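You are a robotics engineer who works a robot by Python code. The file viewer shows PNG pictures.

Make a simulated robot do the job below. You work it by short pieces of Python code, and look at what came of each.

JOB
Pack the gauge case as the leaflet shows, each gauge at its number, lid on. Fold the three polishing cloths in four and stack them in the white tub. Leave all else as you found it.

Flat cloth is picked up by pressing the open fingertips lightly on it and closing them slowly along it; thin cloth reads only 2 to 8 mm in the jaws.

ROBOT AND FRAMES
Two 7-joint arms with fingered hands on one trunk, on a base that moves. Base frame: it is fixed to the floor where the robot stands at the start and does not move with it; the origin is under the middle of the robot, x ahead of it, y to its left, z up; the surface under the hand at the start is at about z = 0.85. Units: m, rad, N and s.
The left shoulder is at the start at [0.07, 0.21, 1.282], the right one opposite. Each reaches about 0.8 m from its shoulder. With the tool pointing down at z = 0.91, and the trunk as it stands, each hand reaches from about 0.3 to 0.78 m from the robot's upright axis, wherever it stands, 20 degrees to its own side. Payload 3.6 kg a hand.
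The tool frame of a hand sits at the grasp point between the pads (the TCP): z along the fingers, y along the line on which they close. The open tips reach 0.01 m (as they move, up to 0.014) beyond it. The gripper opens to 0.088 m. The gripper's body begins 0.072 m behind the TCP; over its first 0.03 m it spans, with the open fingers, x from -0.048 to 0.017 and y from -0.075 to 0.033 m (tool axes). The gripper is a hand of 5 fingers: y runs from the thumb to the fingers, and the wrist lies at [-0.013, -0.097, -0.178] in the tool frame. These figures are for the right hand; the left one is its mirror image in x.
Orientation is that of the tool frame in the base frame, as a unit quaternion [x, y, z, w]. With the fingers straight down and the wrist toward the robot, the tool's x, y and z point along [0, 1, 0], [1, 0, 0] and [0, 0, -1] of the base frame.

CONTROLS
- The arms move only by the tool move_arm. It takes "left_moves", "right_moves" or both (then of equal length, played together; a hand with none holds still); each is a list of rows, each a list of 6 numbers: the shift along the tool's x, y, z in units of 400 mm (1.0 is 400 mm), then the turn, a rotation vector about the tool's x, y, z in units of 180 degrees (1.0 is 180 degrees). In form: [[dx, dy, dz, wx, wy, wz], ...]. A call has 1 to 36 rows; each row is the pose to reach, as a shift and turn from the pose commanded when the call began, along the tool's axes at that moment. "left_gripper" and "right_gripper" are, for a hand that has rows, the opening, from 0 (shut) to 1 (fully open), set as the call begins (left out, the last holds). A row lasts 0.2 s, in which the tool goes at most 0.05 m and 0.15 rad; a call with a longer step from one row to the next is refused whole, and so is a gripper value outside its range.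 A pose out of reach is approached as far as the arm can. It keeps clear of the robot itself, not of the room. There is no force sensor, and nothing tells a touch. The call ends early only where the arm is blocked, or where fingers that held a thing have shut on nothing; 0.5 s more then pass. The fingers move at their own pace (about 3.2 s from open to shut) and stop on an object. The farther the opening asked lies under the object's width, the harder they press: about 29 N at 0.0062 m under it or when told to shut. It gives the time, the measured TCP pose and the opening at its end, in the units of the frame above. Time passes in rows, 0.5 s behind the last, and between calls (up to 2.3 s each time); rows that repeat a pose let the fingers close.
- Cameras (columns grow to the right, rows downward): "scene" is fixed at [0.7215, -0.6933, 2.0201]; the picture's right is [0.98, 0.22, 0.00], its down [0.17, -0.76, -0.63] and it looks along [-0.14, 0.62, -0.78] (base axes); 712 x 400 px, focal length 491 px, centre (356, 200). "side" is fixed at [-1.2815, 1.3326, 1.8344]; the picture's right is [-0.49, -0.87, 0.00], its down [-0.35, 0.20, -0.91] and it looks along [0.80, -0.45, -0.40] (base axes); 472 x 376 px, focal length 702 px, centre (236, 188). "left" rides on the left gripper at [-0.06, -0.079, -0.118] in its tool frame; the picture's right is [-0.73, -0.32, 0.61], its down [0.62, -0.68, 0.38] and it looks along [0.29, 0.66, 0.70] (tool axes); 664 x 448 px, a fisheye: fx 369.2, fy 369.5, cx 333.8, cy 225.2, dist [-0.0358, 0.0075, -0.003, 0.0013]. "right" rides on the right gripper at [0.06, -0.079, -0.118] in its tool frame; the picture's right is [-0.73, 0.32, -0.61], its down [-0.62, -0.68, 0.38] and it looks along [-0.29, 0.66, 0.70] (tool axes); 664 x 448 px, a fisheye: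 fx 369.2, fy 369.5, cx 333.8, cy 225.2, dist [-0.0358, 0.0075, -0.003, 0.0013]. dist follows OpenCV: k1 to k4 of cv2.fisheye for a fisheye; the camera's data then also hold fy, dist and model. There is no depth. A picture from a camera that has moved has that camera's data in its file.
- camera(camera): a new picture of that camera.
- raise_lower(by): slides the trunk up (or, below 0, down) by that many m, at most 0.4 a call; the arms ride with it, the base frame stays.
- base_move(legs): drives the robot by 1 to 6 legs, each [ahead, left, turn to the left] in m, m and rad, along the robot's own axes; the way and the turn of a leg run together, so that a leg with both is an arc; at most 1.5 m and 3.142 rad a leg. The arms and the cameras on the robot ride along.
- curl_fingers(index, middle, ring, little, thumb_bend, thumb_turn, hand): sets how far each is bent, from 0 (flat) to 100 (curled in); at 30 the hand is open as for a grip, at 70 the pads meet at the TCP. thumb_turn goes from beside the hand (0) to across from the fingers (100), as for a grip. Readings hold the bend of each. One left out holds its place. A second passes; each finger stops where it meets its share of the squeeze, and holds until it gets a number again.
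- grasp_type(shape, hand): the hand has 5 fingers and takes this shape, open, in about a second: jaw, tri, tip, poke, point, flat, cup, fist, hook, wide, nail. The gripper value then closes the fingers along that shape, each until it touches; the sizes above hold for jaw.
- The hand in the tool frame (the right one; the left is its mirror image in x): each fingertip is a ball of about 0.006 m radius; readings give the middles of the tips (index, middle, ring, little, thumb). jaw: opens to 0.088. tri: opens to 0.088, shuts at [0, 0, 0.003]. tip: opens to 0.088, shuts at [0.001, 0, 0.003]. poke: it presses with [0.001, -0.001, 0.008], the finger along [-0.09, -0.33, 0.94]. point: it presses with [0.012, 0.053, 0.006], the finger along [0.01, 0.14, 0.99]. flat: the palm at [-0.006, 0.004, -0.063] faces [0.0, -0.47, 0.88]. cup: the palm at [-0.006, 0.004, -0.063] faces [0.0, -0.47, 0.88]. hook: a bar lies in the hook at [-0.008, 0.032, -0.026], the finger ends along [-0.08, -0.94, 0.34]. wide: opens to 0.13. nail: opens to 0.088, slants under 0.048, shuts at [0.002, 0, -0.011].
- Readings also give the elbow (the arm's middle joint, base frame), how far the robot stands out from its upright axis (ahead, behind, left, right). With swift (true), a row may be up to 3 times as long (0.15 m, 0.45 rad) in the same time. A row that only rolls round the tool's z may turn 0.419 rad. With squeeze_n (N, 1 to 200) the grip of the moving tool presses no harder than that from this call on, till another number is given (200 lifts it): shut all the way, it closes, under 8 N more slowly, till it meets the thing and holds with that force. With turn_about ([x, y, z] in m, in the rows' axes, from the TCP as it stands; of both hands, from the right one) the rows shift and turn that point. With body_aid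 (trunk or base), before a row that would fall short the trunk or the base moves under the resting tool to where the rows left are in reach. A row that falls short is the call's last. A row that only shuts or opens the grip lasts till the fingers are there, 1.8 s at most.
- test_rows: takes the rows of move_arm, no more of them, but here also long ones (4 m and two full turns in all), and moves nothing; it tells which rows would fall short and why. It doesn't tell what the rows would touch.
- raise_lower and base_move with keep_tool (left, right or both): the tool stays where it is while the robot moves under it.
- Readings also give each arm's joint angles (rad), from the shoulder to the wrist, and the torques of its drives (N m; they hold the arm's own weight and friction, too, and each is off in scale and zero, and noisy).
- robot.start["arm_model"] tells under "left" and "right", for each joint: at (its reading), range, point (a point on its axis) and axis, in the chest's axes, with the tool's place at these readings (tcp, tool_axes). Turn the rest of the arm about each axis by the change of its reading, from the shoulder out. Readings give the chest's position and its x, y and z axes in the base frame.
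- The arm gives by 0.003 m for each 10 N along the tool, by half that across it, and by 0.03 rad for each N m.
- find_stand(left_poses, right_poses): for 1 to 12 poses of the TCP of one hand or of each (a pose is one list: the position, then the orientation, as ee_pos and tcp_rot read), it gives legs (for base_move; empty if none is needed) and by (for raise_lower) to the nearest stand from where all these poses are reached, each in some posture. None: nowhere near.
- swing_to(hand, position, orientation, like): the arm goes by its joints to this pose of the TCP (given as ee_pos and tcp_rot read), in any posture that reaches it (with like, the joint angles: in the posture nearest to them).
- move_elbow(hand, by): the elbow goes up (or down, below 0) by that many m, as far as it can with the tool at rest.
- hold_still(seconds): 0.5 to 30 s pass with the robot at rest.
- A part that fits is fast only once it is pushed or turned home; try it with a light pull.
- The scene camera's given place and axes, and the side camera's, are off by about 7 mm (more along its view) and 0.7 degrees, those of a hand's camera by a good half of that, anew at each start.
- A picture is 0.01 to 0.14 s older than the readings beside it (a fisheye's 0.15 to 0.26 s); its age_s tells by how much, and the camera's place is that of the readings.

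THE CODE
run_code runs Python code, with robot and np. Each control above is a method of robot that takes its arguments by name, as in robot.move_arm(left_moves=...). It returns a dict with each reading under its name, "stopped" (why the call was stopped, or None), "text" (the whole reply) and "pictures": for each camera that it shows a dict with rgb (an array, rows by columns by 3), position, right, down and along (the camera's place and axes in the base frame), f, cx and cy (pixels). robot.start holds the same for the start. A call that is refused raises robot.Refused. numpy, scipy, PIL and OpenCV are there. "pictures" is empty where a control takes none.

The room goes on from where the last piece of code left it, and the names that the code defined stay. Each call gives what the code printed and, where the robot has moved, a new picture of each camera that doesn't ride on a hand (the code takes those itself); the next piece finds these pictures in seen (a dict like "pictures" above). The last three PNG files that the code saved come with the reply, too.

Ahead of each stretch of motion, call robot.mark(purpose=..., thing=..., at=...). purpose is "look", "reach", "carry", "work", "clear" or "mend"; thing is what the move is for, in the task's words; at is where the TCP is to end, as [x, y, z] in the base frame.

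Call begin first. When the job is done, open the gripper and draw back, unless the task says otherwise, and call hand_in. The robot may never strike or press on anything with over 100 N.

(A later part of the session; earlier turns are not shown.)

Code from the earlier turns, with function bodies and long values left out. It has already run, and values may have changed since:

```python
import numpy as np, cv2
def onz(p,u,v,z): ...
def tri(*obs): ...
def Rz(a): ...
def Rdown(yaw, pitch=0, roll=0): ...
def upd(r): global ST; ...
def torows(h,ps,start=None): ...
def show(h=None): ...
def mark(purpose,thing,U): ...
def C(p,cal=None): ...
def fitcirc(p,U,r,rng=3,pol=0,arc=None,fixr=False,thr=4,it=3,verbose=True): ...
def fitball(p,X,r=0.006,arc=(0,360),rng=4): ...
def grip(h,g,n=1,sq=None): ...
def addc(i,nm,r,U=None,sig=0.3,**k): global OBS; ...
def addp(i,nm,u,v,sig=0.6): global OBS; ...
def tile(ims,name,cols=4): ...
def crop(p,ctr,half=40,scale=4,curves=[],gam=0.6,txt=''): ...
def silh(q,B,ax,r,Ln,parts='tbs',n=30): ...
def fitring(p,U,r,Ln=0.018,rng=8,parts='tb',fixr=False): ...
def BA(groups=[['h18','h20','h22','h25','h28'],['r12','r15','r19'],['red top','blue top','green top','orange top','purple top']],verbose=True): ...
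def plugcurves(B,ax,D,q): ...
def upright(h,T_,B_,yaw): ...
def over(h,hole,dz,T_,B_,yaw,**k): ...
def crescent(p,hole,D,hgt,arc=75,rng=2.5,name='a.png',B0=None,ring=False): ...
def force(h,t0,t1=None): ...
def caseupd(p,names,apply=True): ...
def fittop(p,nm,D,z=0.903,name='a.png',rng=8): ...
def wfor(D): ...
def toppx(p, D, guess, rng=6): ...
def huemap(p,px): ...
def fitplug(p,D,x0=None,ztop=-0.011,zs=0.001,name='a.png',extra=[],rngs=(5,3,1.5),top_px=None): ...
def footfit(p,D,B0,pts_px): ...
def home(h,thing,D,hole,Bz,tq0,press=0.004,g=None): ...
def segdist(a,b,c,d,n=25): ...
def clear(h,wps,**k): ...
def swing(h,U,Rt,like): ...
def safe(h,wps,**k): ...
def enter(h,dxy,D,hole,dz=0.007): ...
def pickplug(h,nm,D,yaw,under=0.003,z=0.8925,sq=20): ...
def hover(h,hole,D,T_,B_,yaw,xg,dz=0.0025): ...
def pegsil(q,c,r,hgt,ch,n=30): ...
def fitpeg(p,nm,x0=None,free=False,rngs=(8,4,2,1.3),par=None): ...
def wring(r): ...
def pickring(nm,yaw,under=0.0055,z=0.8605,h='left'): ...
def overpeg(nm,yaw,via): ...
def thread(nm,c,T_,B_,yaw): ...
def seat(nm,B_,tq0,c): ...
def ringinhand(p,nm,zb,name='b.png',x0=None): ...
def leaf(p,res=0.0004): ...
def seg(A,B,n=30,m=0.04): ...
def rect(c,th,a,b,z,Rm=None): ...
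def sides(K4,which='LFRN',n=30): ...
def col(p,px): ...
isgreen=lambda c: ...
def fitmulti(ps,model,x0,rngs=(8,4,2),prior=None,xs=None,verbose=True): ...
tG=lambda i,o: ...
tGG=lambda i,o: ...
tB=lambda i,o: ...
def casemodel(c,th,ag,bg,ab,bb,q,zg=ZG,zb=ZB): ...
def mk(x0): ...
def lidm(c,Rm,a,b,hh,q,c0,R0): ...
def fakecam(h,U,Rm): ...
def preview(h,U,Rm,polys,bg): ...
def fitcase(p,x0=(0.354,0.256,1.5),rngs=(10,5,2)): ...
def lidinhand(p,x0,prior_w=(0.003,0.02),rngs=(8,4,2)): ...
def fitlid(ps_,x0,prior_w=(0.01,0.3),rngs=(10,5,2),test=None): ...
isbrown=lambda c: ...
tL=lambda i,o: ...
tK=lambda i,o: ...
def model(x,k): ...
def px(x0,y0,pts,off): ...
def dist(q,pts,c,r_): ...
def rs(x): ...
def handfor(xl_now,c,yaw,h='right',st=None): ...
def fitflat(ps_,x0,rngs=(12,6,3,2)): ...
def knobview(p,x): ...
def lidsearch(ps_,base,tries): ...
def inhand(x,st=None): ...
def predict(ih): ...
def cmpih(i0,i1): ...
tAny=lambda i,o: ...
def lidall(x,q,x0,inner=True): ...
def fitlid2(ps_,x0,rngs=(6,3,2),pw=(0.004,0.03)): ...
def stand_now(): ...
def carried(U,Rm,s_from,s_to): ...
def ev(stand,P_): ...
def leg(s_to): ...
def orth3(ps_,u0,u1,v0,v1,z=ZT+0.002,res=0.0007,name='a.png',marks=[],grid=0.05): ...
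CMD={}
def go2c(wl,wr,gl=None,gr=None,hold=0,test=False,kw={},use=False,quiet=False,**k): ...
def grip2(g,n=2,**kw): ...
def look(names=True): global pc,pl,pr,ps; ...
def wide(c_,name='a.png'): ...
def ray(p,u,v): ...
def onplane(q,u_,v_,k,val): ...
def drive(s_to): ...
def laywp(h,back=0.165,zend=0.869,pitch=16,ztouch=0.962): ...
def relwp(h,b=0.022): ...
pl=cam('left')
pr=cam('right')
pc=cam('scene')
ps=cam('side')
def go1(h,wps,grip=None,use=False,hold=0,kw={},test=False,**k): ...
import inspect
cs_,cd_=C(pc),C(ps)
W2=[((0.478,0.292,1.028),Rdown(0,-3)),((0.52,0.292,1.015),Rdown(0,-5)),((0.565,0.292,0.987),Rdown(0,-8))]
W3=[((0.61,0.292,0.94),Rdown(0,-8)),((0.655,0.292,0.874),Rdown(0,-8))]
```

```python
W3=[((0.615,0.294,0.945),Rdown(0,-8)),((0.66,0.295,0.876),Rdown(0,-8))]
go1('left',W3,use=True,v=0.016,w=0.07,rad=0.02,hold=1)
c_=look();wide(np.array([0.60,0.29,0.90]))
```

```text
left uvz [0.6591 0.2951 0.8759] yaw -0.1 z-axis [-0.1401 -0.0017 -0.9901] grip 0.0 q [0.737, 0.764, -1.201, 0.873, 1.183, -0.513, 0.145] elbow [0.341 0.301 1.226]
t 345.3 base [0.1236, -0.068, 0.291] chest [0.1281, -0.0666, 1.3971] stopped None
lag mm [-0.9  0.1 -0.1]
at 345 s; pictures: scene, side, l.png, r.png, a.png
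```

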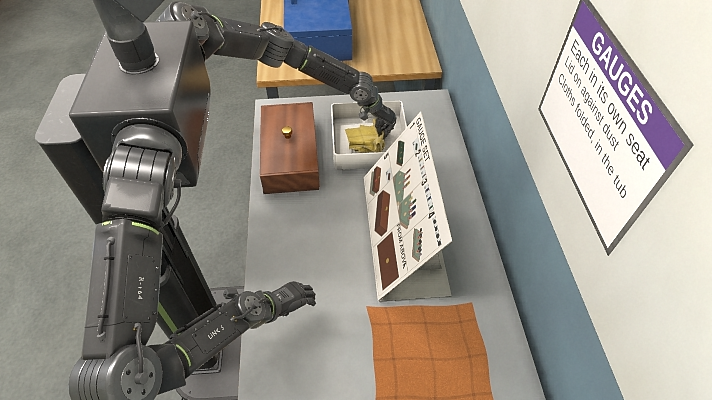

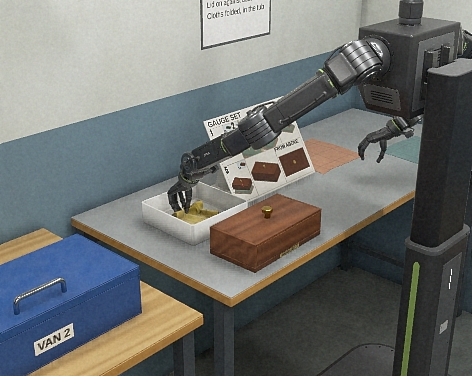

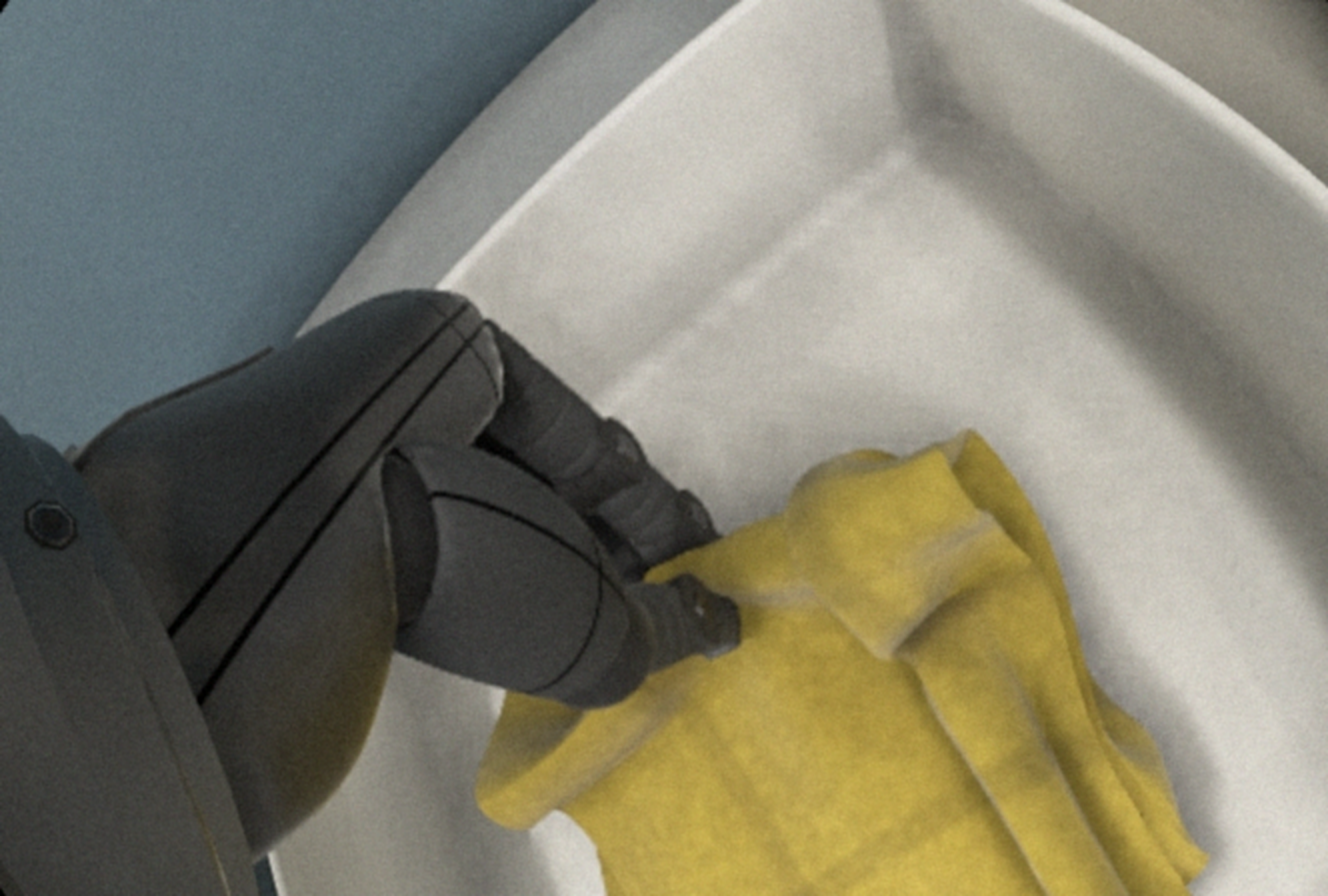

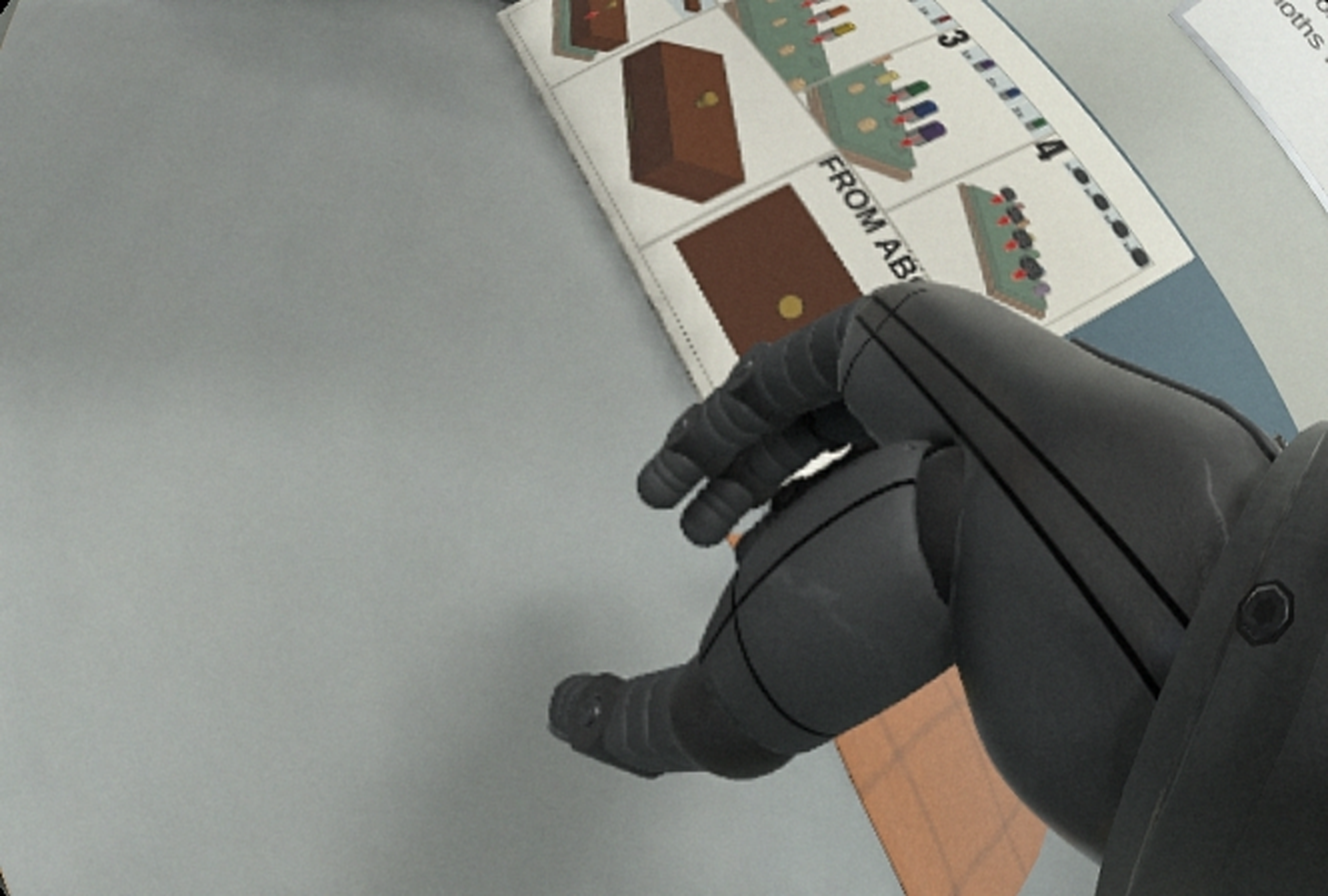

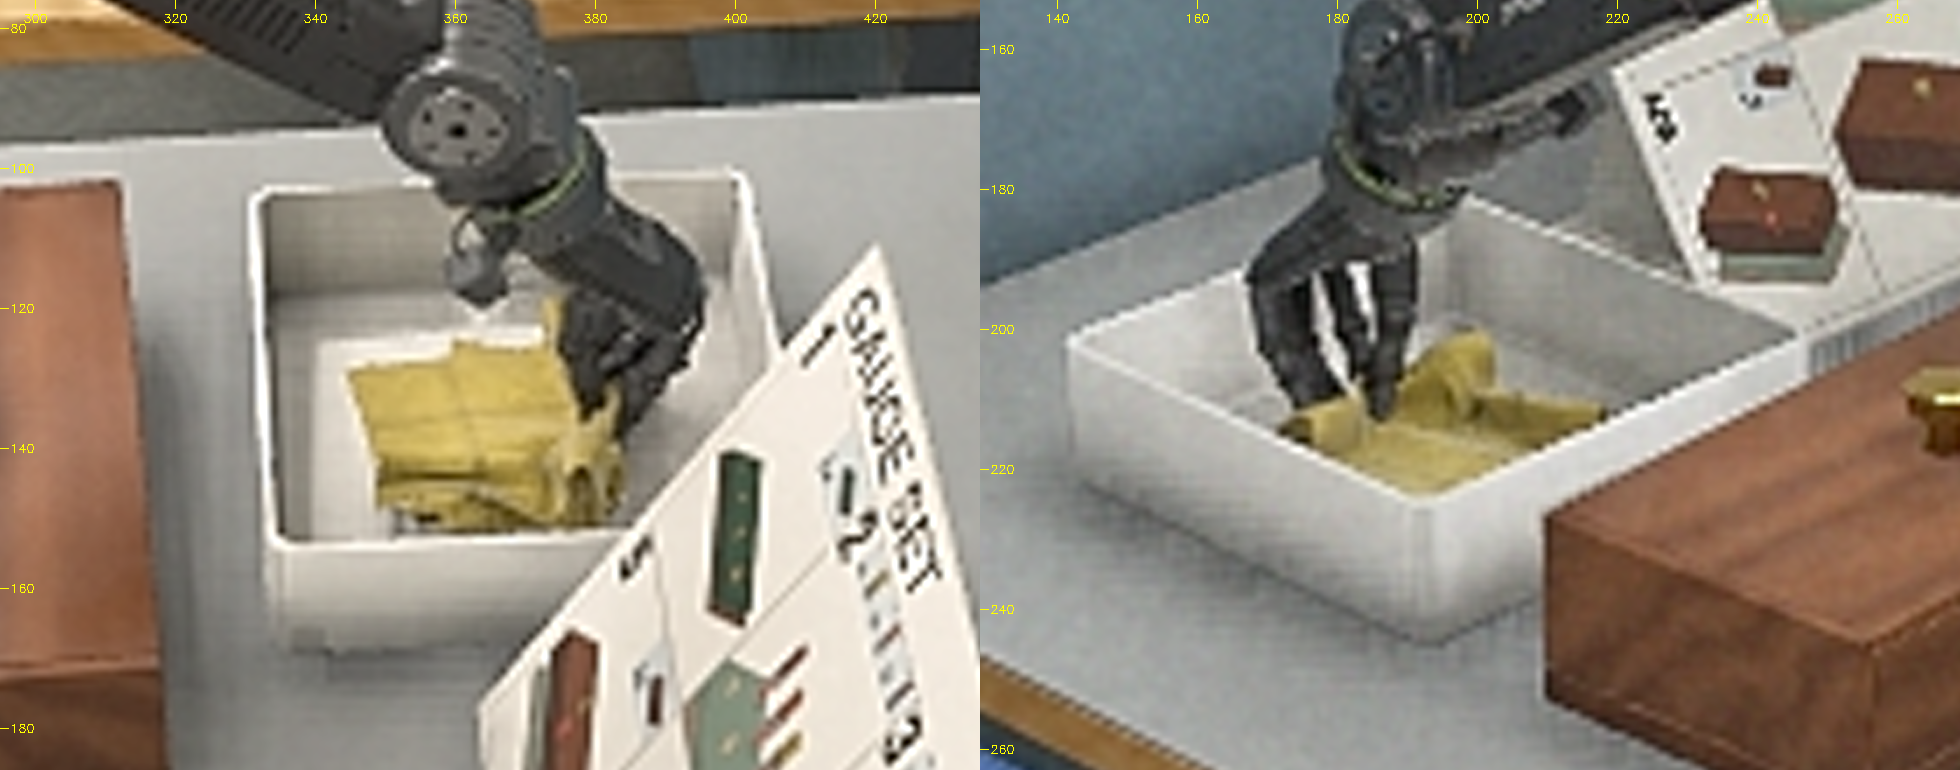

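```python
def reltub(h,b=0.026,p1=8):
    a,Rm=CMD[h];yaw=np.degrees(np.arctan2(Rm[1,1],Rm[0,1]));f_=Rz(yaw)@[1,0,0.];p0=np.degrees(np.arcsin(Rm[:,2]@f_))
    o=[(a+f_*b*t,Rdown(yaw,p0+(p1-p0)*t)) for t in(0.03,0.12,0.28,0.46,0.64,0.82,1.0)]
    o+=[(a+f_*(b+d_)+[0,0,z_],Rdown(yaw,p1)) for d_,z_ in((0.003,0.006),(0.003,0.018),(0.001,0.036),(-0.004,0.058),(-0.01,0.078),(-0.014,0.09))]
    return o
def dorows(h,wp,g=None):
    a={h+'_moves':torows(h,wp,CMD[h])};t=robot.test_rows(**a)['text']
    if not t.startswith('every row'): print(t);raise RuntimeError('out of reach')
    if g is not None:a[h+'_gripper']=g/0.088
    r=upd(robot.move_arm(**a));CMD[h]=wp[-1];show(h)
    if r['stopped']: raise RuntimeError(str(r['stopped']))
wp=reltub('left');mark('clear','yellow polishing cloth',wp[-1][0])
dorows('left',wp,0.032)
c_=look();wide(np.array([0.60,0.29,0.90]))
```

```text
left uvz [0.6712 0.295  0.9656] yaw 0.0 z-axis [ 0.1397 -0.0009 -0.9902] grip 0.0333 q [0.553, 0.993, -0.944, 1.346, 0.707, -0.464, 0.579] elbow [0.285 0.353 1.247]
t 348.3 base [0.1236, -0.068, 0.291] chest [0.1275, -0.0664, 1.3973] stopped None
at 348 s; pictures: scene, side, l.png, r.png, a.png
```

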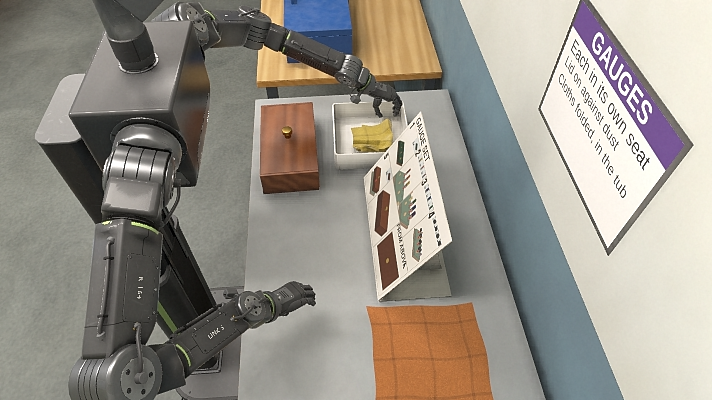

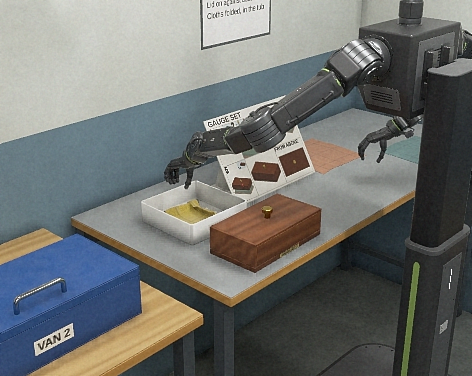

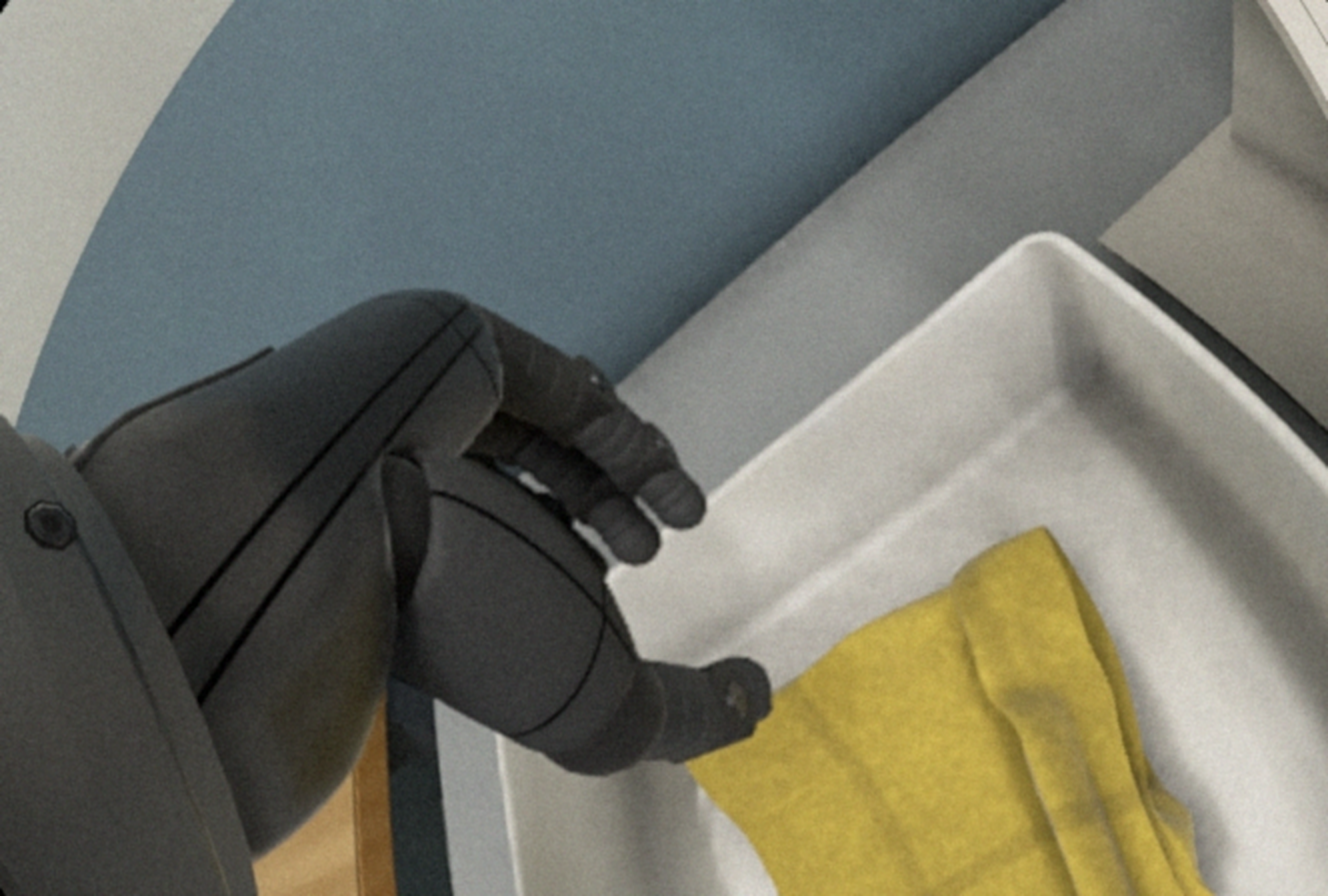

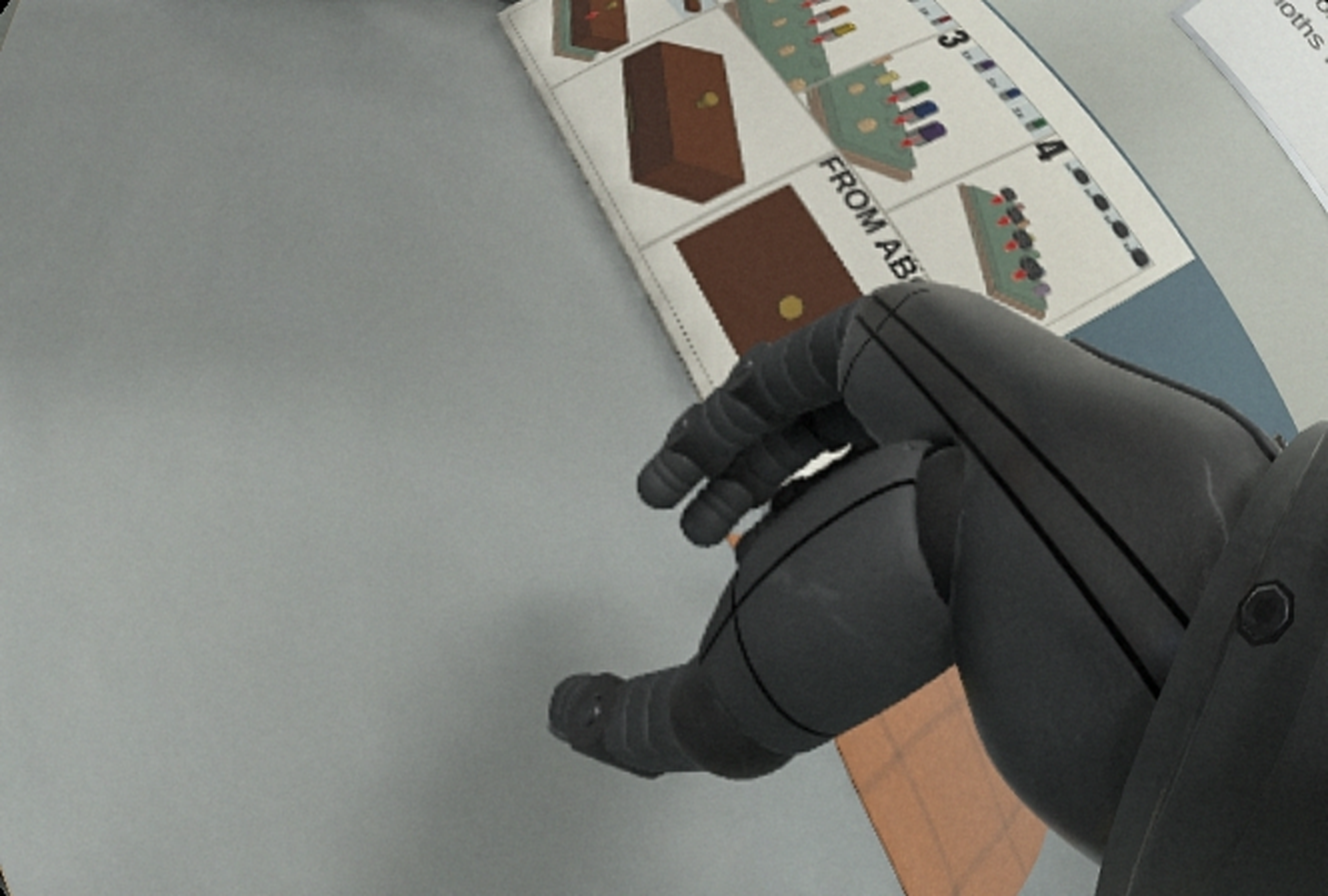

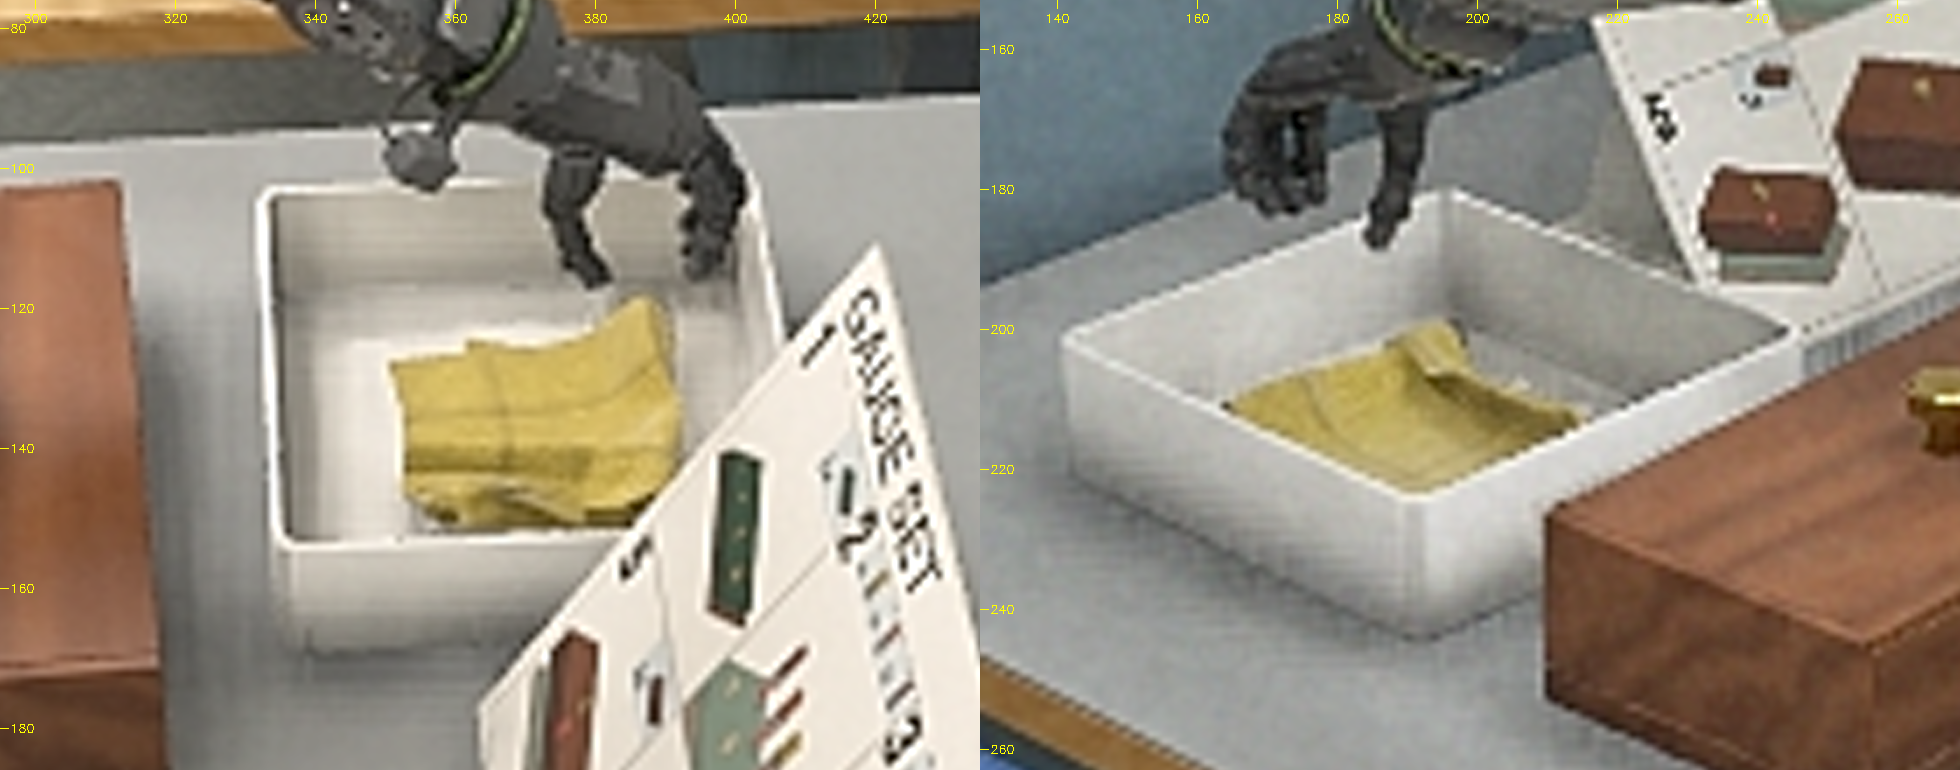

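```python
cs_,cd_,cl_=C(pc),C(ps),C(pl)
print('far right',tri((cl_,521.5,264),(cd_,194.5,198.7)))
print('far left',tri((cs_,387,118.3),(cd_,164,210.5)))
print('near left',onz(cs_,350.7,127.5,0.865),'near right',onz(cs_,353,146,0.868))
print([onz(cs_,*a,0.915) for a in [(332.5,103.5),(334.3,153.5),(402,100.5)]])
orth3([pc],0.2,0.95,-0.75,-0.2,res=0.0007,name='a.png')
orth3([ps],0.2,0.95,-1.05,-0.2,res=0.001,name='b.png')
```

```text
far right (array([0.6784, 0.2296, 0.8877]), [0.0026, 0.0026])
far left (array([0.6823, 0.3594, 0.8895]), [0.0014, 0.0014])
near left [0.5579 0.3487 0.865 ] near right [0.5592 0.2583 0.868 ]
[array([0.5014, 0.4172, 0.915 ]), array([0.4962, 0.1844, 0.915 ]), array([0.7377, 0.4144, 0.915 ])]
at 348 s; pictures: a.png, b.png
```

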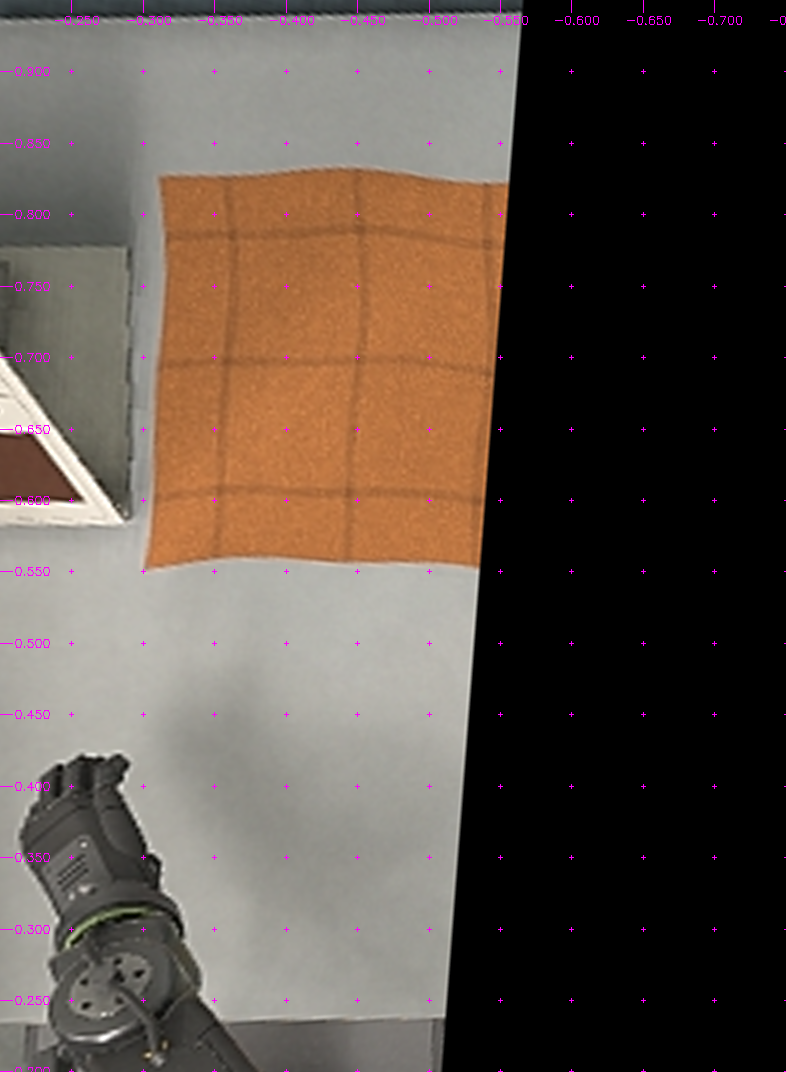

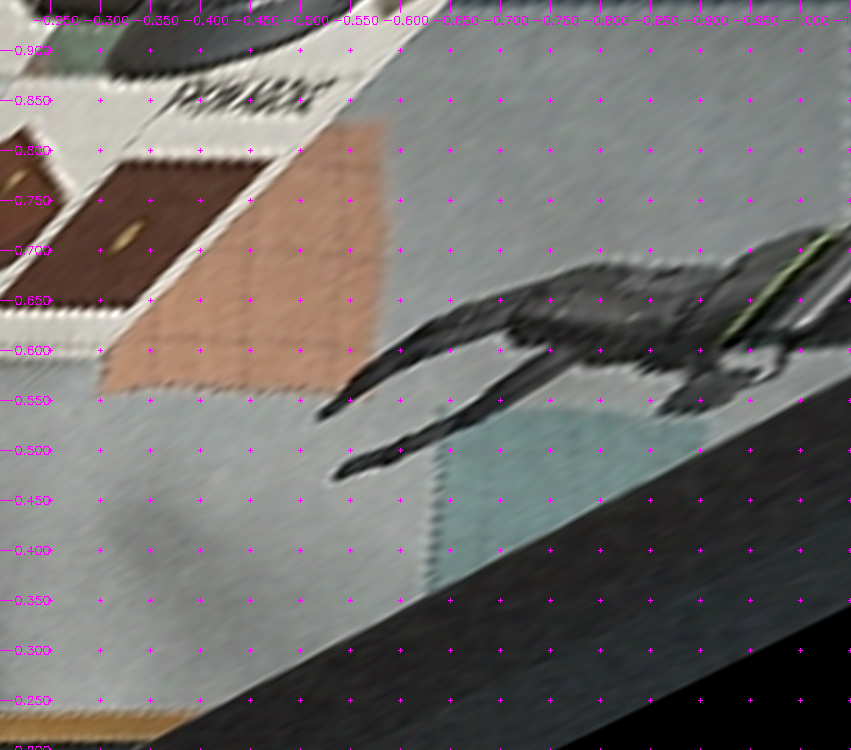

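```python
Pp=[('pl','left',(0.692,-0.355,0.857),-1,0),('pr','right',(0.688,-0.555,0.857),-1,0),('ul','left',(0.68,-0.355,0.995),-1,14),('ur','right',(0.68,-0.555,0.995),-1,14),('el','left',(0.49,-0.355,0.869),0,16),('er','right',(0.49,-0.555,0.869),0,16),('f2','left',(0.56,-0.445,0.859),-90,0),('f2u','left',(0.5,-0.445,1.03),-60,0)]
for st in [(0.10,-0.445,0,0.115),(0.12,-0.445,0,0.115),(0.14,-0.445,0,0.115)]: ev(st,Pp)
wl=[((0.57,0.245,1.0),Rdown(0,8)),((0.495,0.11,0.995),Rdown(0,8)),((0.485,-0.012,0.965),Rdown(0,6))]
wr=[((0.485,-0.212,0.965),Rdown(0,6))]
go2c(wl,wr,use=True,test=True,rad=0.08)
```

```text
(0.1, -0.445, 0, 0.115) pl:m0.58 c0.20 pr:m0.49 c0.18 ul:m0.43 c0.18 ur:m0.42 c0.19 el:m0.44 c0.18 er:m0.69 c0.21 f2:m0.67 c0.21 f2u:m0.44 c0.21
(0.12, -0.445, 0, 0.115) pl:m0.64 c0.20 pr:m0.51 c0.18 ul:m0.41 c0.18 ur:m0.40 c0.19 el:m0.43 c0.17 er:m0.70 c0.21 f2:m0.72 c0.22 f2u:m0.41 c0.20
(0.14, -0.445, 0, 0.115) pl:m0.61 c0.21 pr:m0.53 c0.19 ul:m0.39 c0.18 ur:m0.39 c0.18 el:m0.41 c0.16 er:m0.70 c0.21 f2:m0.75 c0.23 f2u:m0.38 c0.18
11 every row is in reach
at 348 s; pictures: scene, side
```

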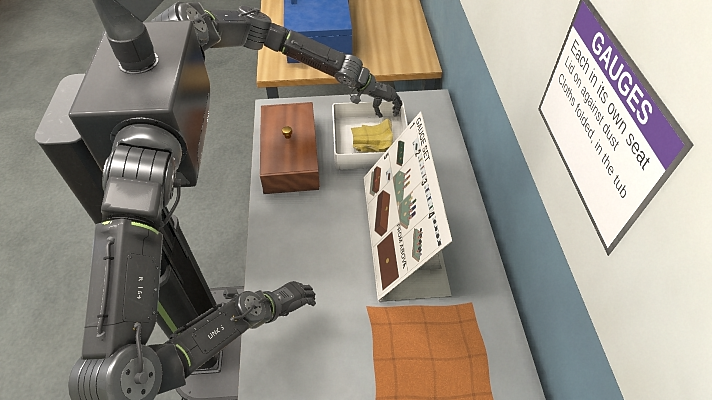

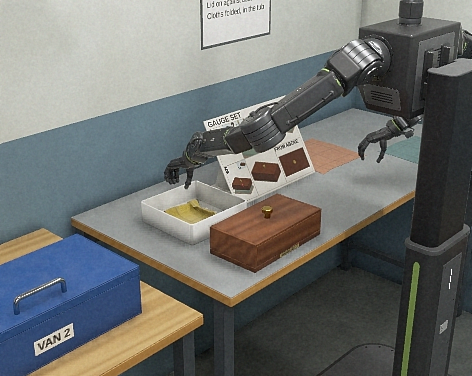

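```python
mark('reach','orange polishing cloth',(0.692,-0.355,0.857))
go2c(wl,wr,use=True,rad=0.08,gl=0.042/0.088,gr=0.042/0.088)
c_=look();wide(np.array([0.60,0.29,0.90]))
```

```text
left uvz [ 0.4842 -0.012   0.9651] yaw -0.1 z-axis [ 0.1027 -0.0012 -0.9947] grip 0.0414 q [0.122, 0.569, -0.983, 2.105, -0.257, -1.325, 1.134] elbow [0.221 0.254 1.13 ]
right uvz [ 0.4863 -0.2117  0.9642] yaw 0.2 z-axis [ 0.1026 -0.0009 -0.9947] grip 0.0417 q [0.056, 0.593, -0.887, 2.119, -0.236, -1.265, 1.07] elbow [ 0.202 -0.464  1.132]
t 351.7 base [0.1236, -0.068, 0.291] chest [0.1274, -0.0666, 1.3969] stopped None
lag mm {'left': array([-0.8,  0. ,  0.1]), 'right': array([ 1.3,  0.3, -0.8])}
at 352 s; pictures: scene, side, l.png, r.png, a.png
```

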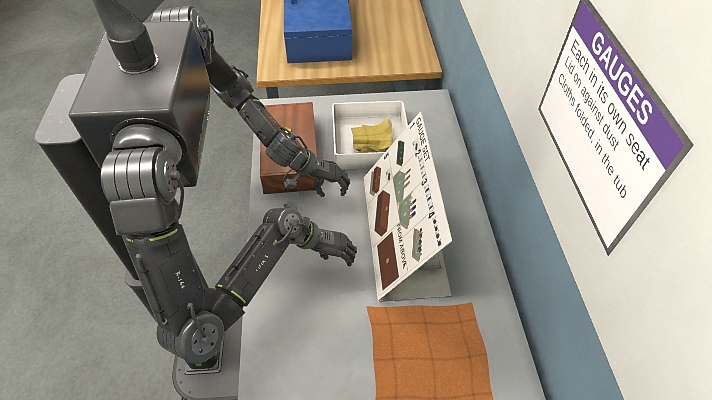

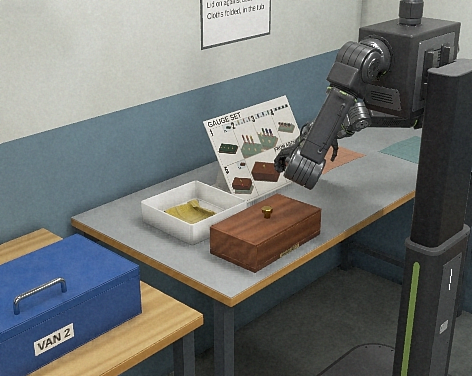

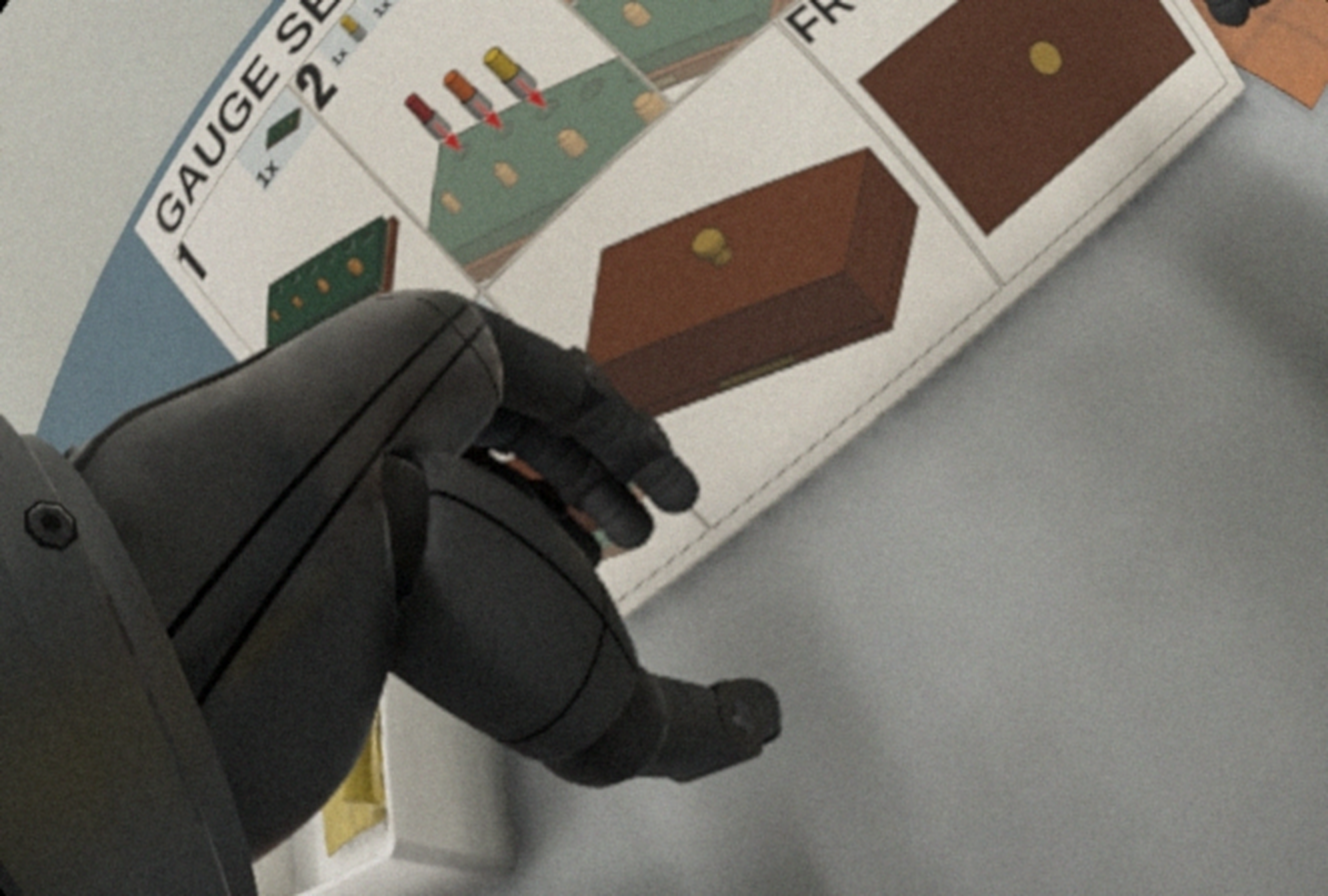

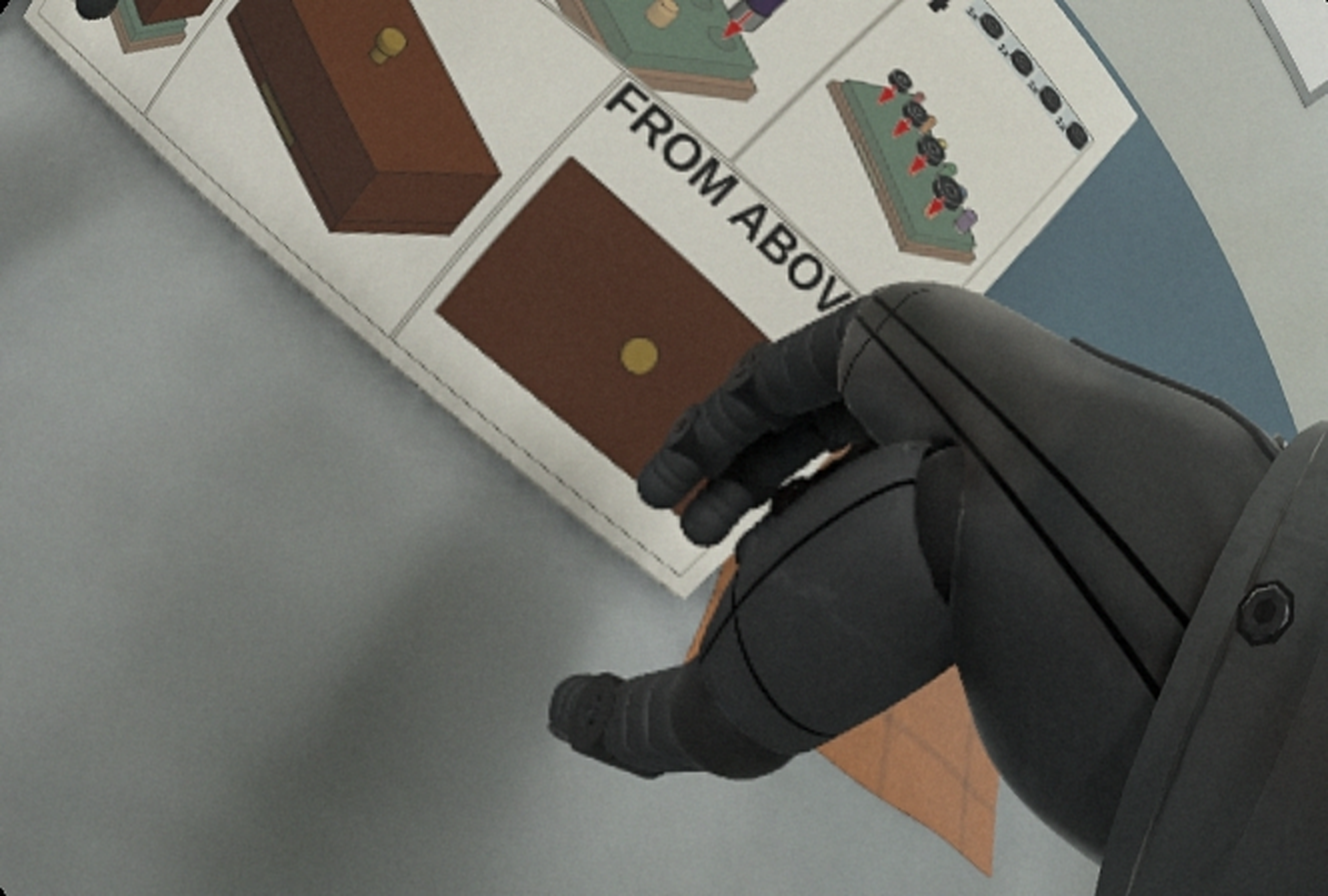

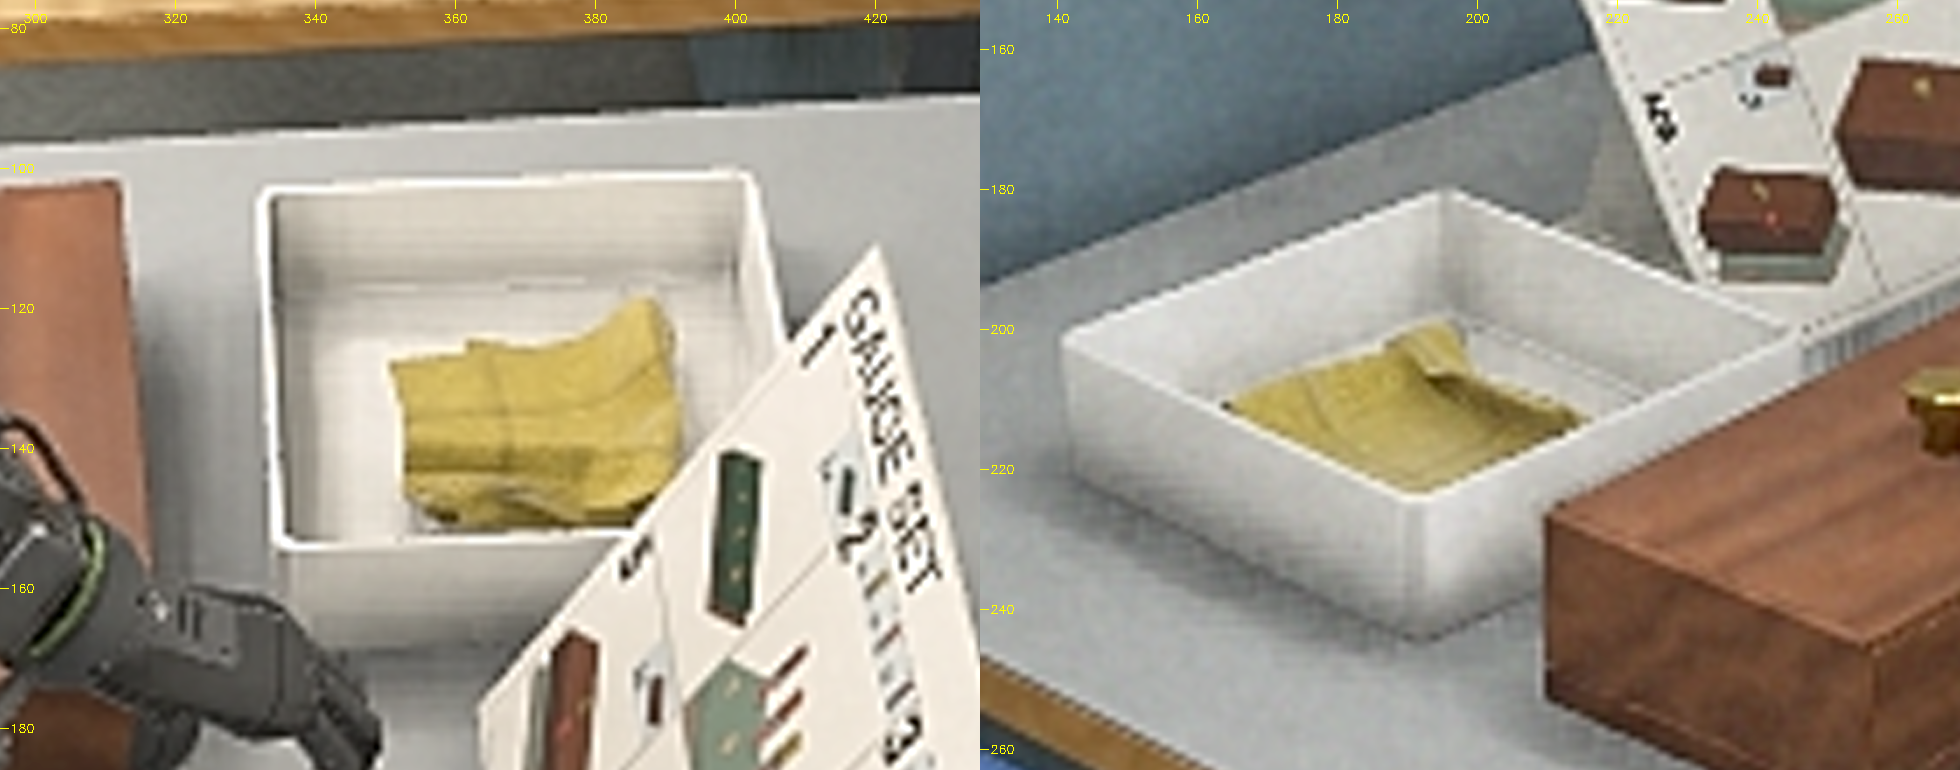

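```python
drive((0.115,-0.447,0))
c_=look();orth3([pl,pr],0.22,0.92,-0.95,-0.2,res=0.0008)
```

```text
left uvz [ 0.5002 -0.3632  0.9649] yaw 0.0 z-axis [ 0.1026 -0.001  -0.9947] grip 0.0414 q [0.122, 0.569, -0.983, 2.105, -0.257, -1.325, 1.134] elbow [ 0.236 -0.099  1.13 ]
right uvz [ 0.5025 -0.5632  0.9645] yaw 0.3 z-axis [ 0.1027 -0.0008 -0.9947] grip 0.0417 q [0.054, 0.595, -0.887, 2.119, -0.236, -1.264, 1.07] elbow [ 0.219 -0.818  1.132]
t 354.2 base [0.2457, -0.3973, 0.296] chest [0.2456, -0.3977, 1.3969] stopped None
[ 0.1188 -0.4518 -0.0404]
at 354 s; pictures: scene, side, l.png, r.png, a.png
```

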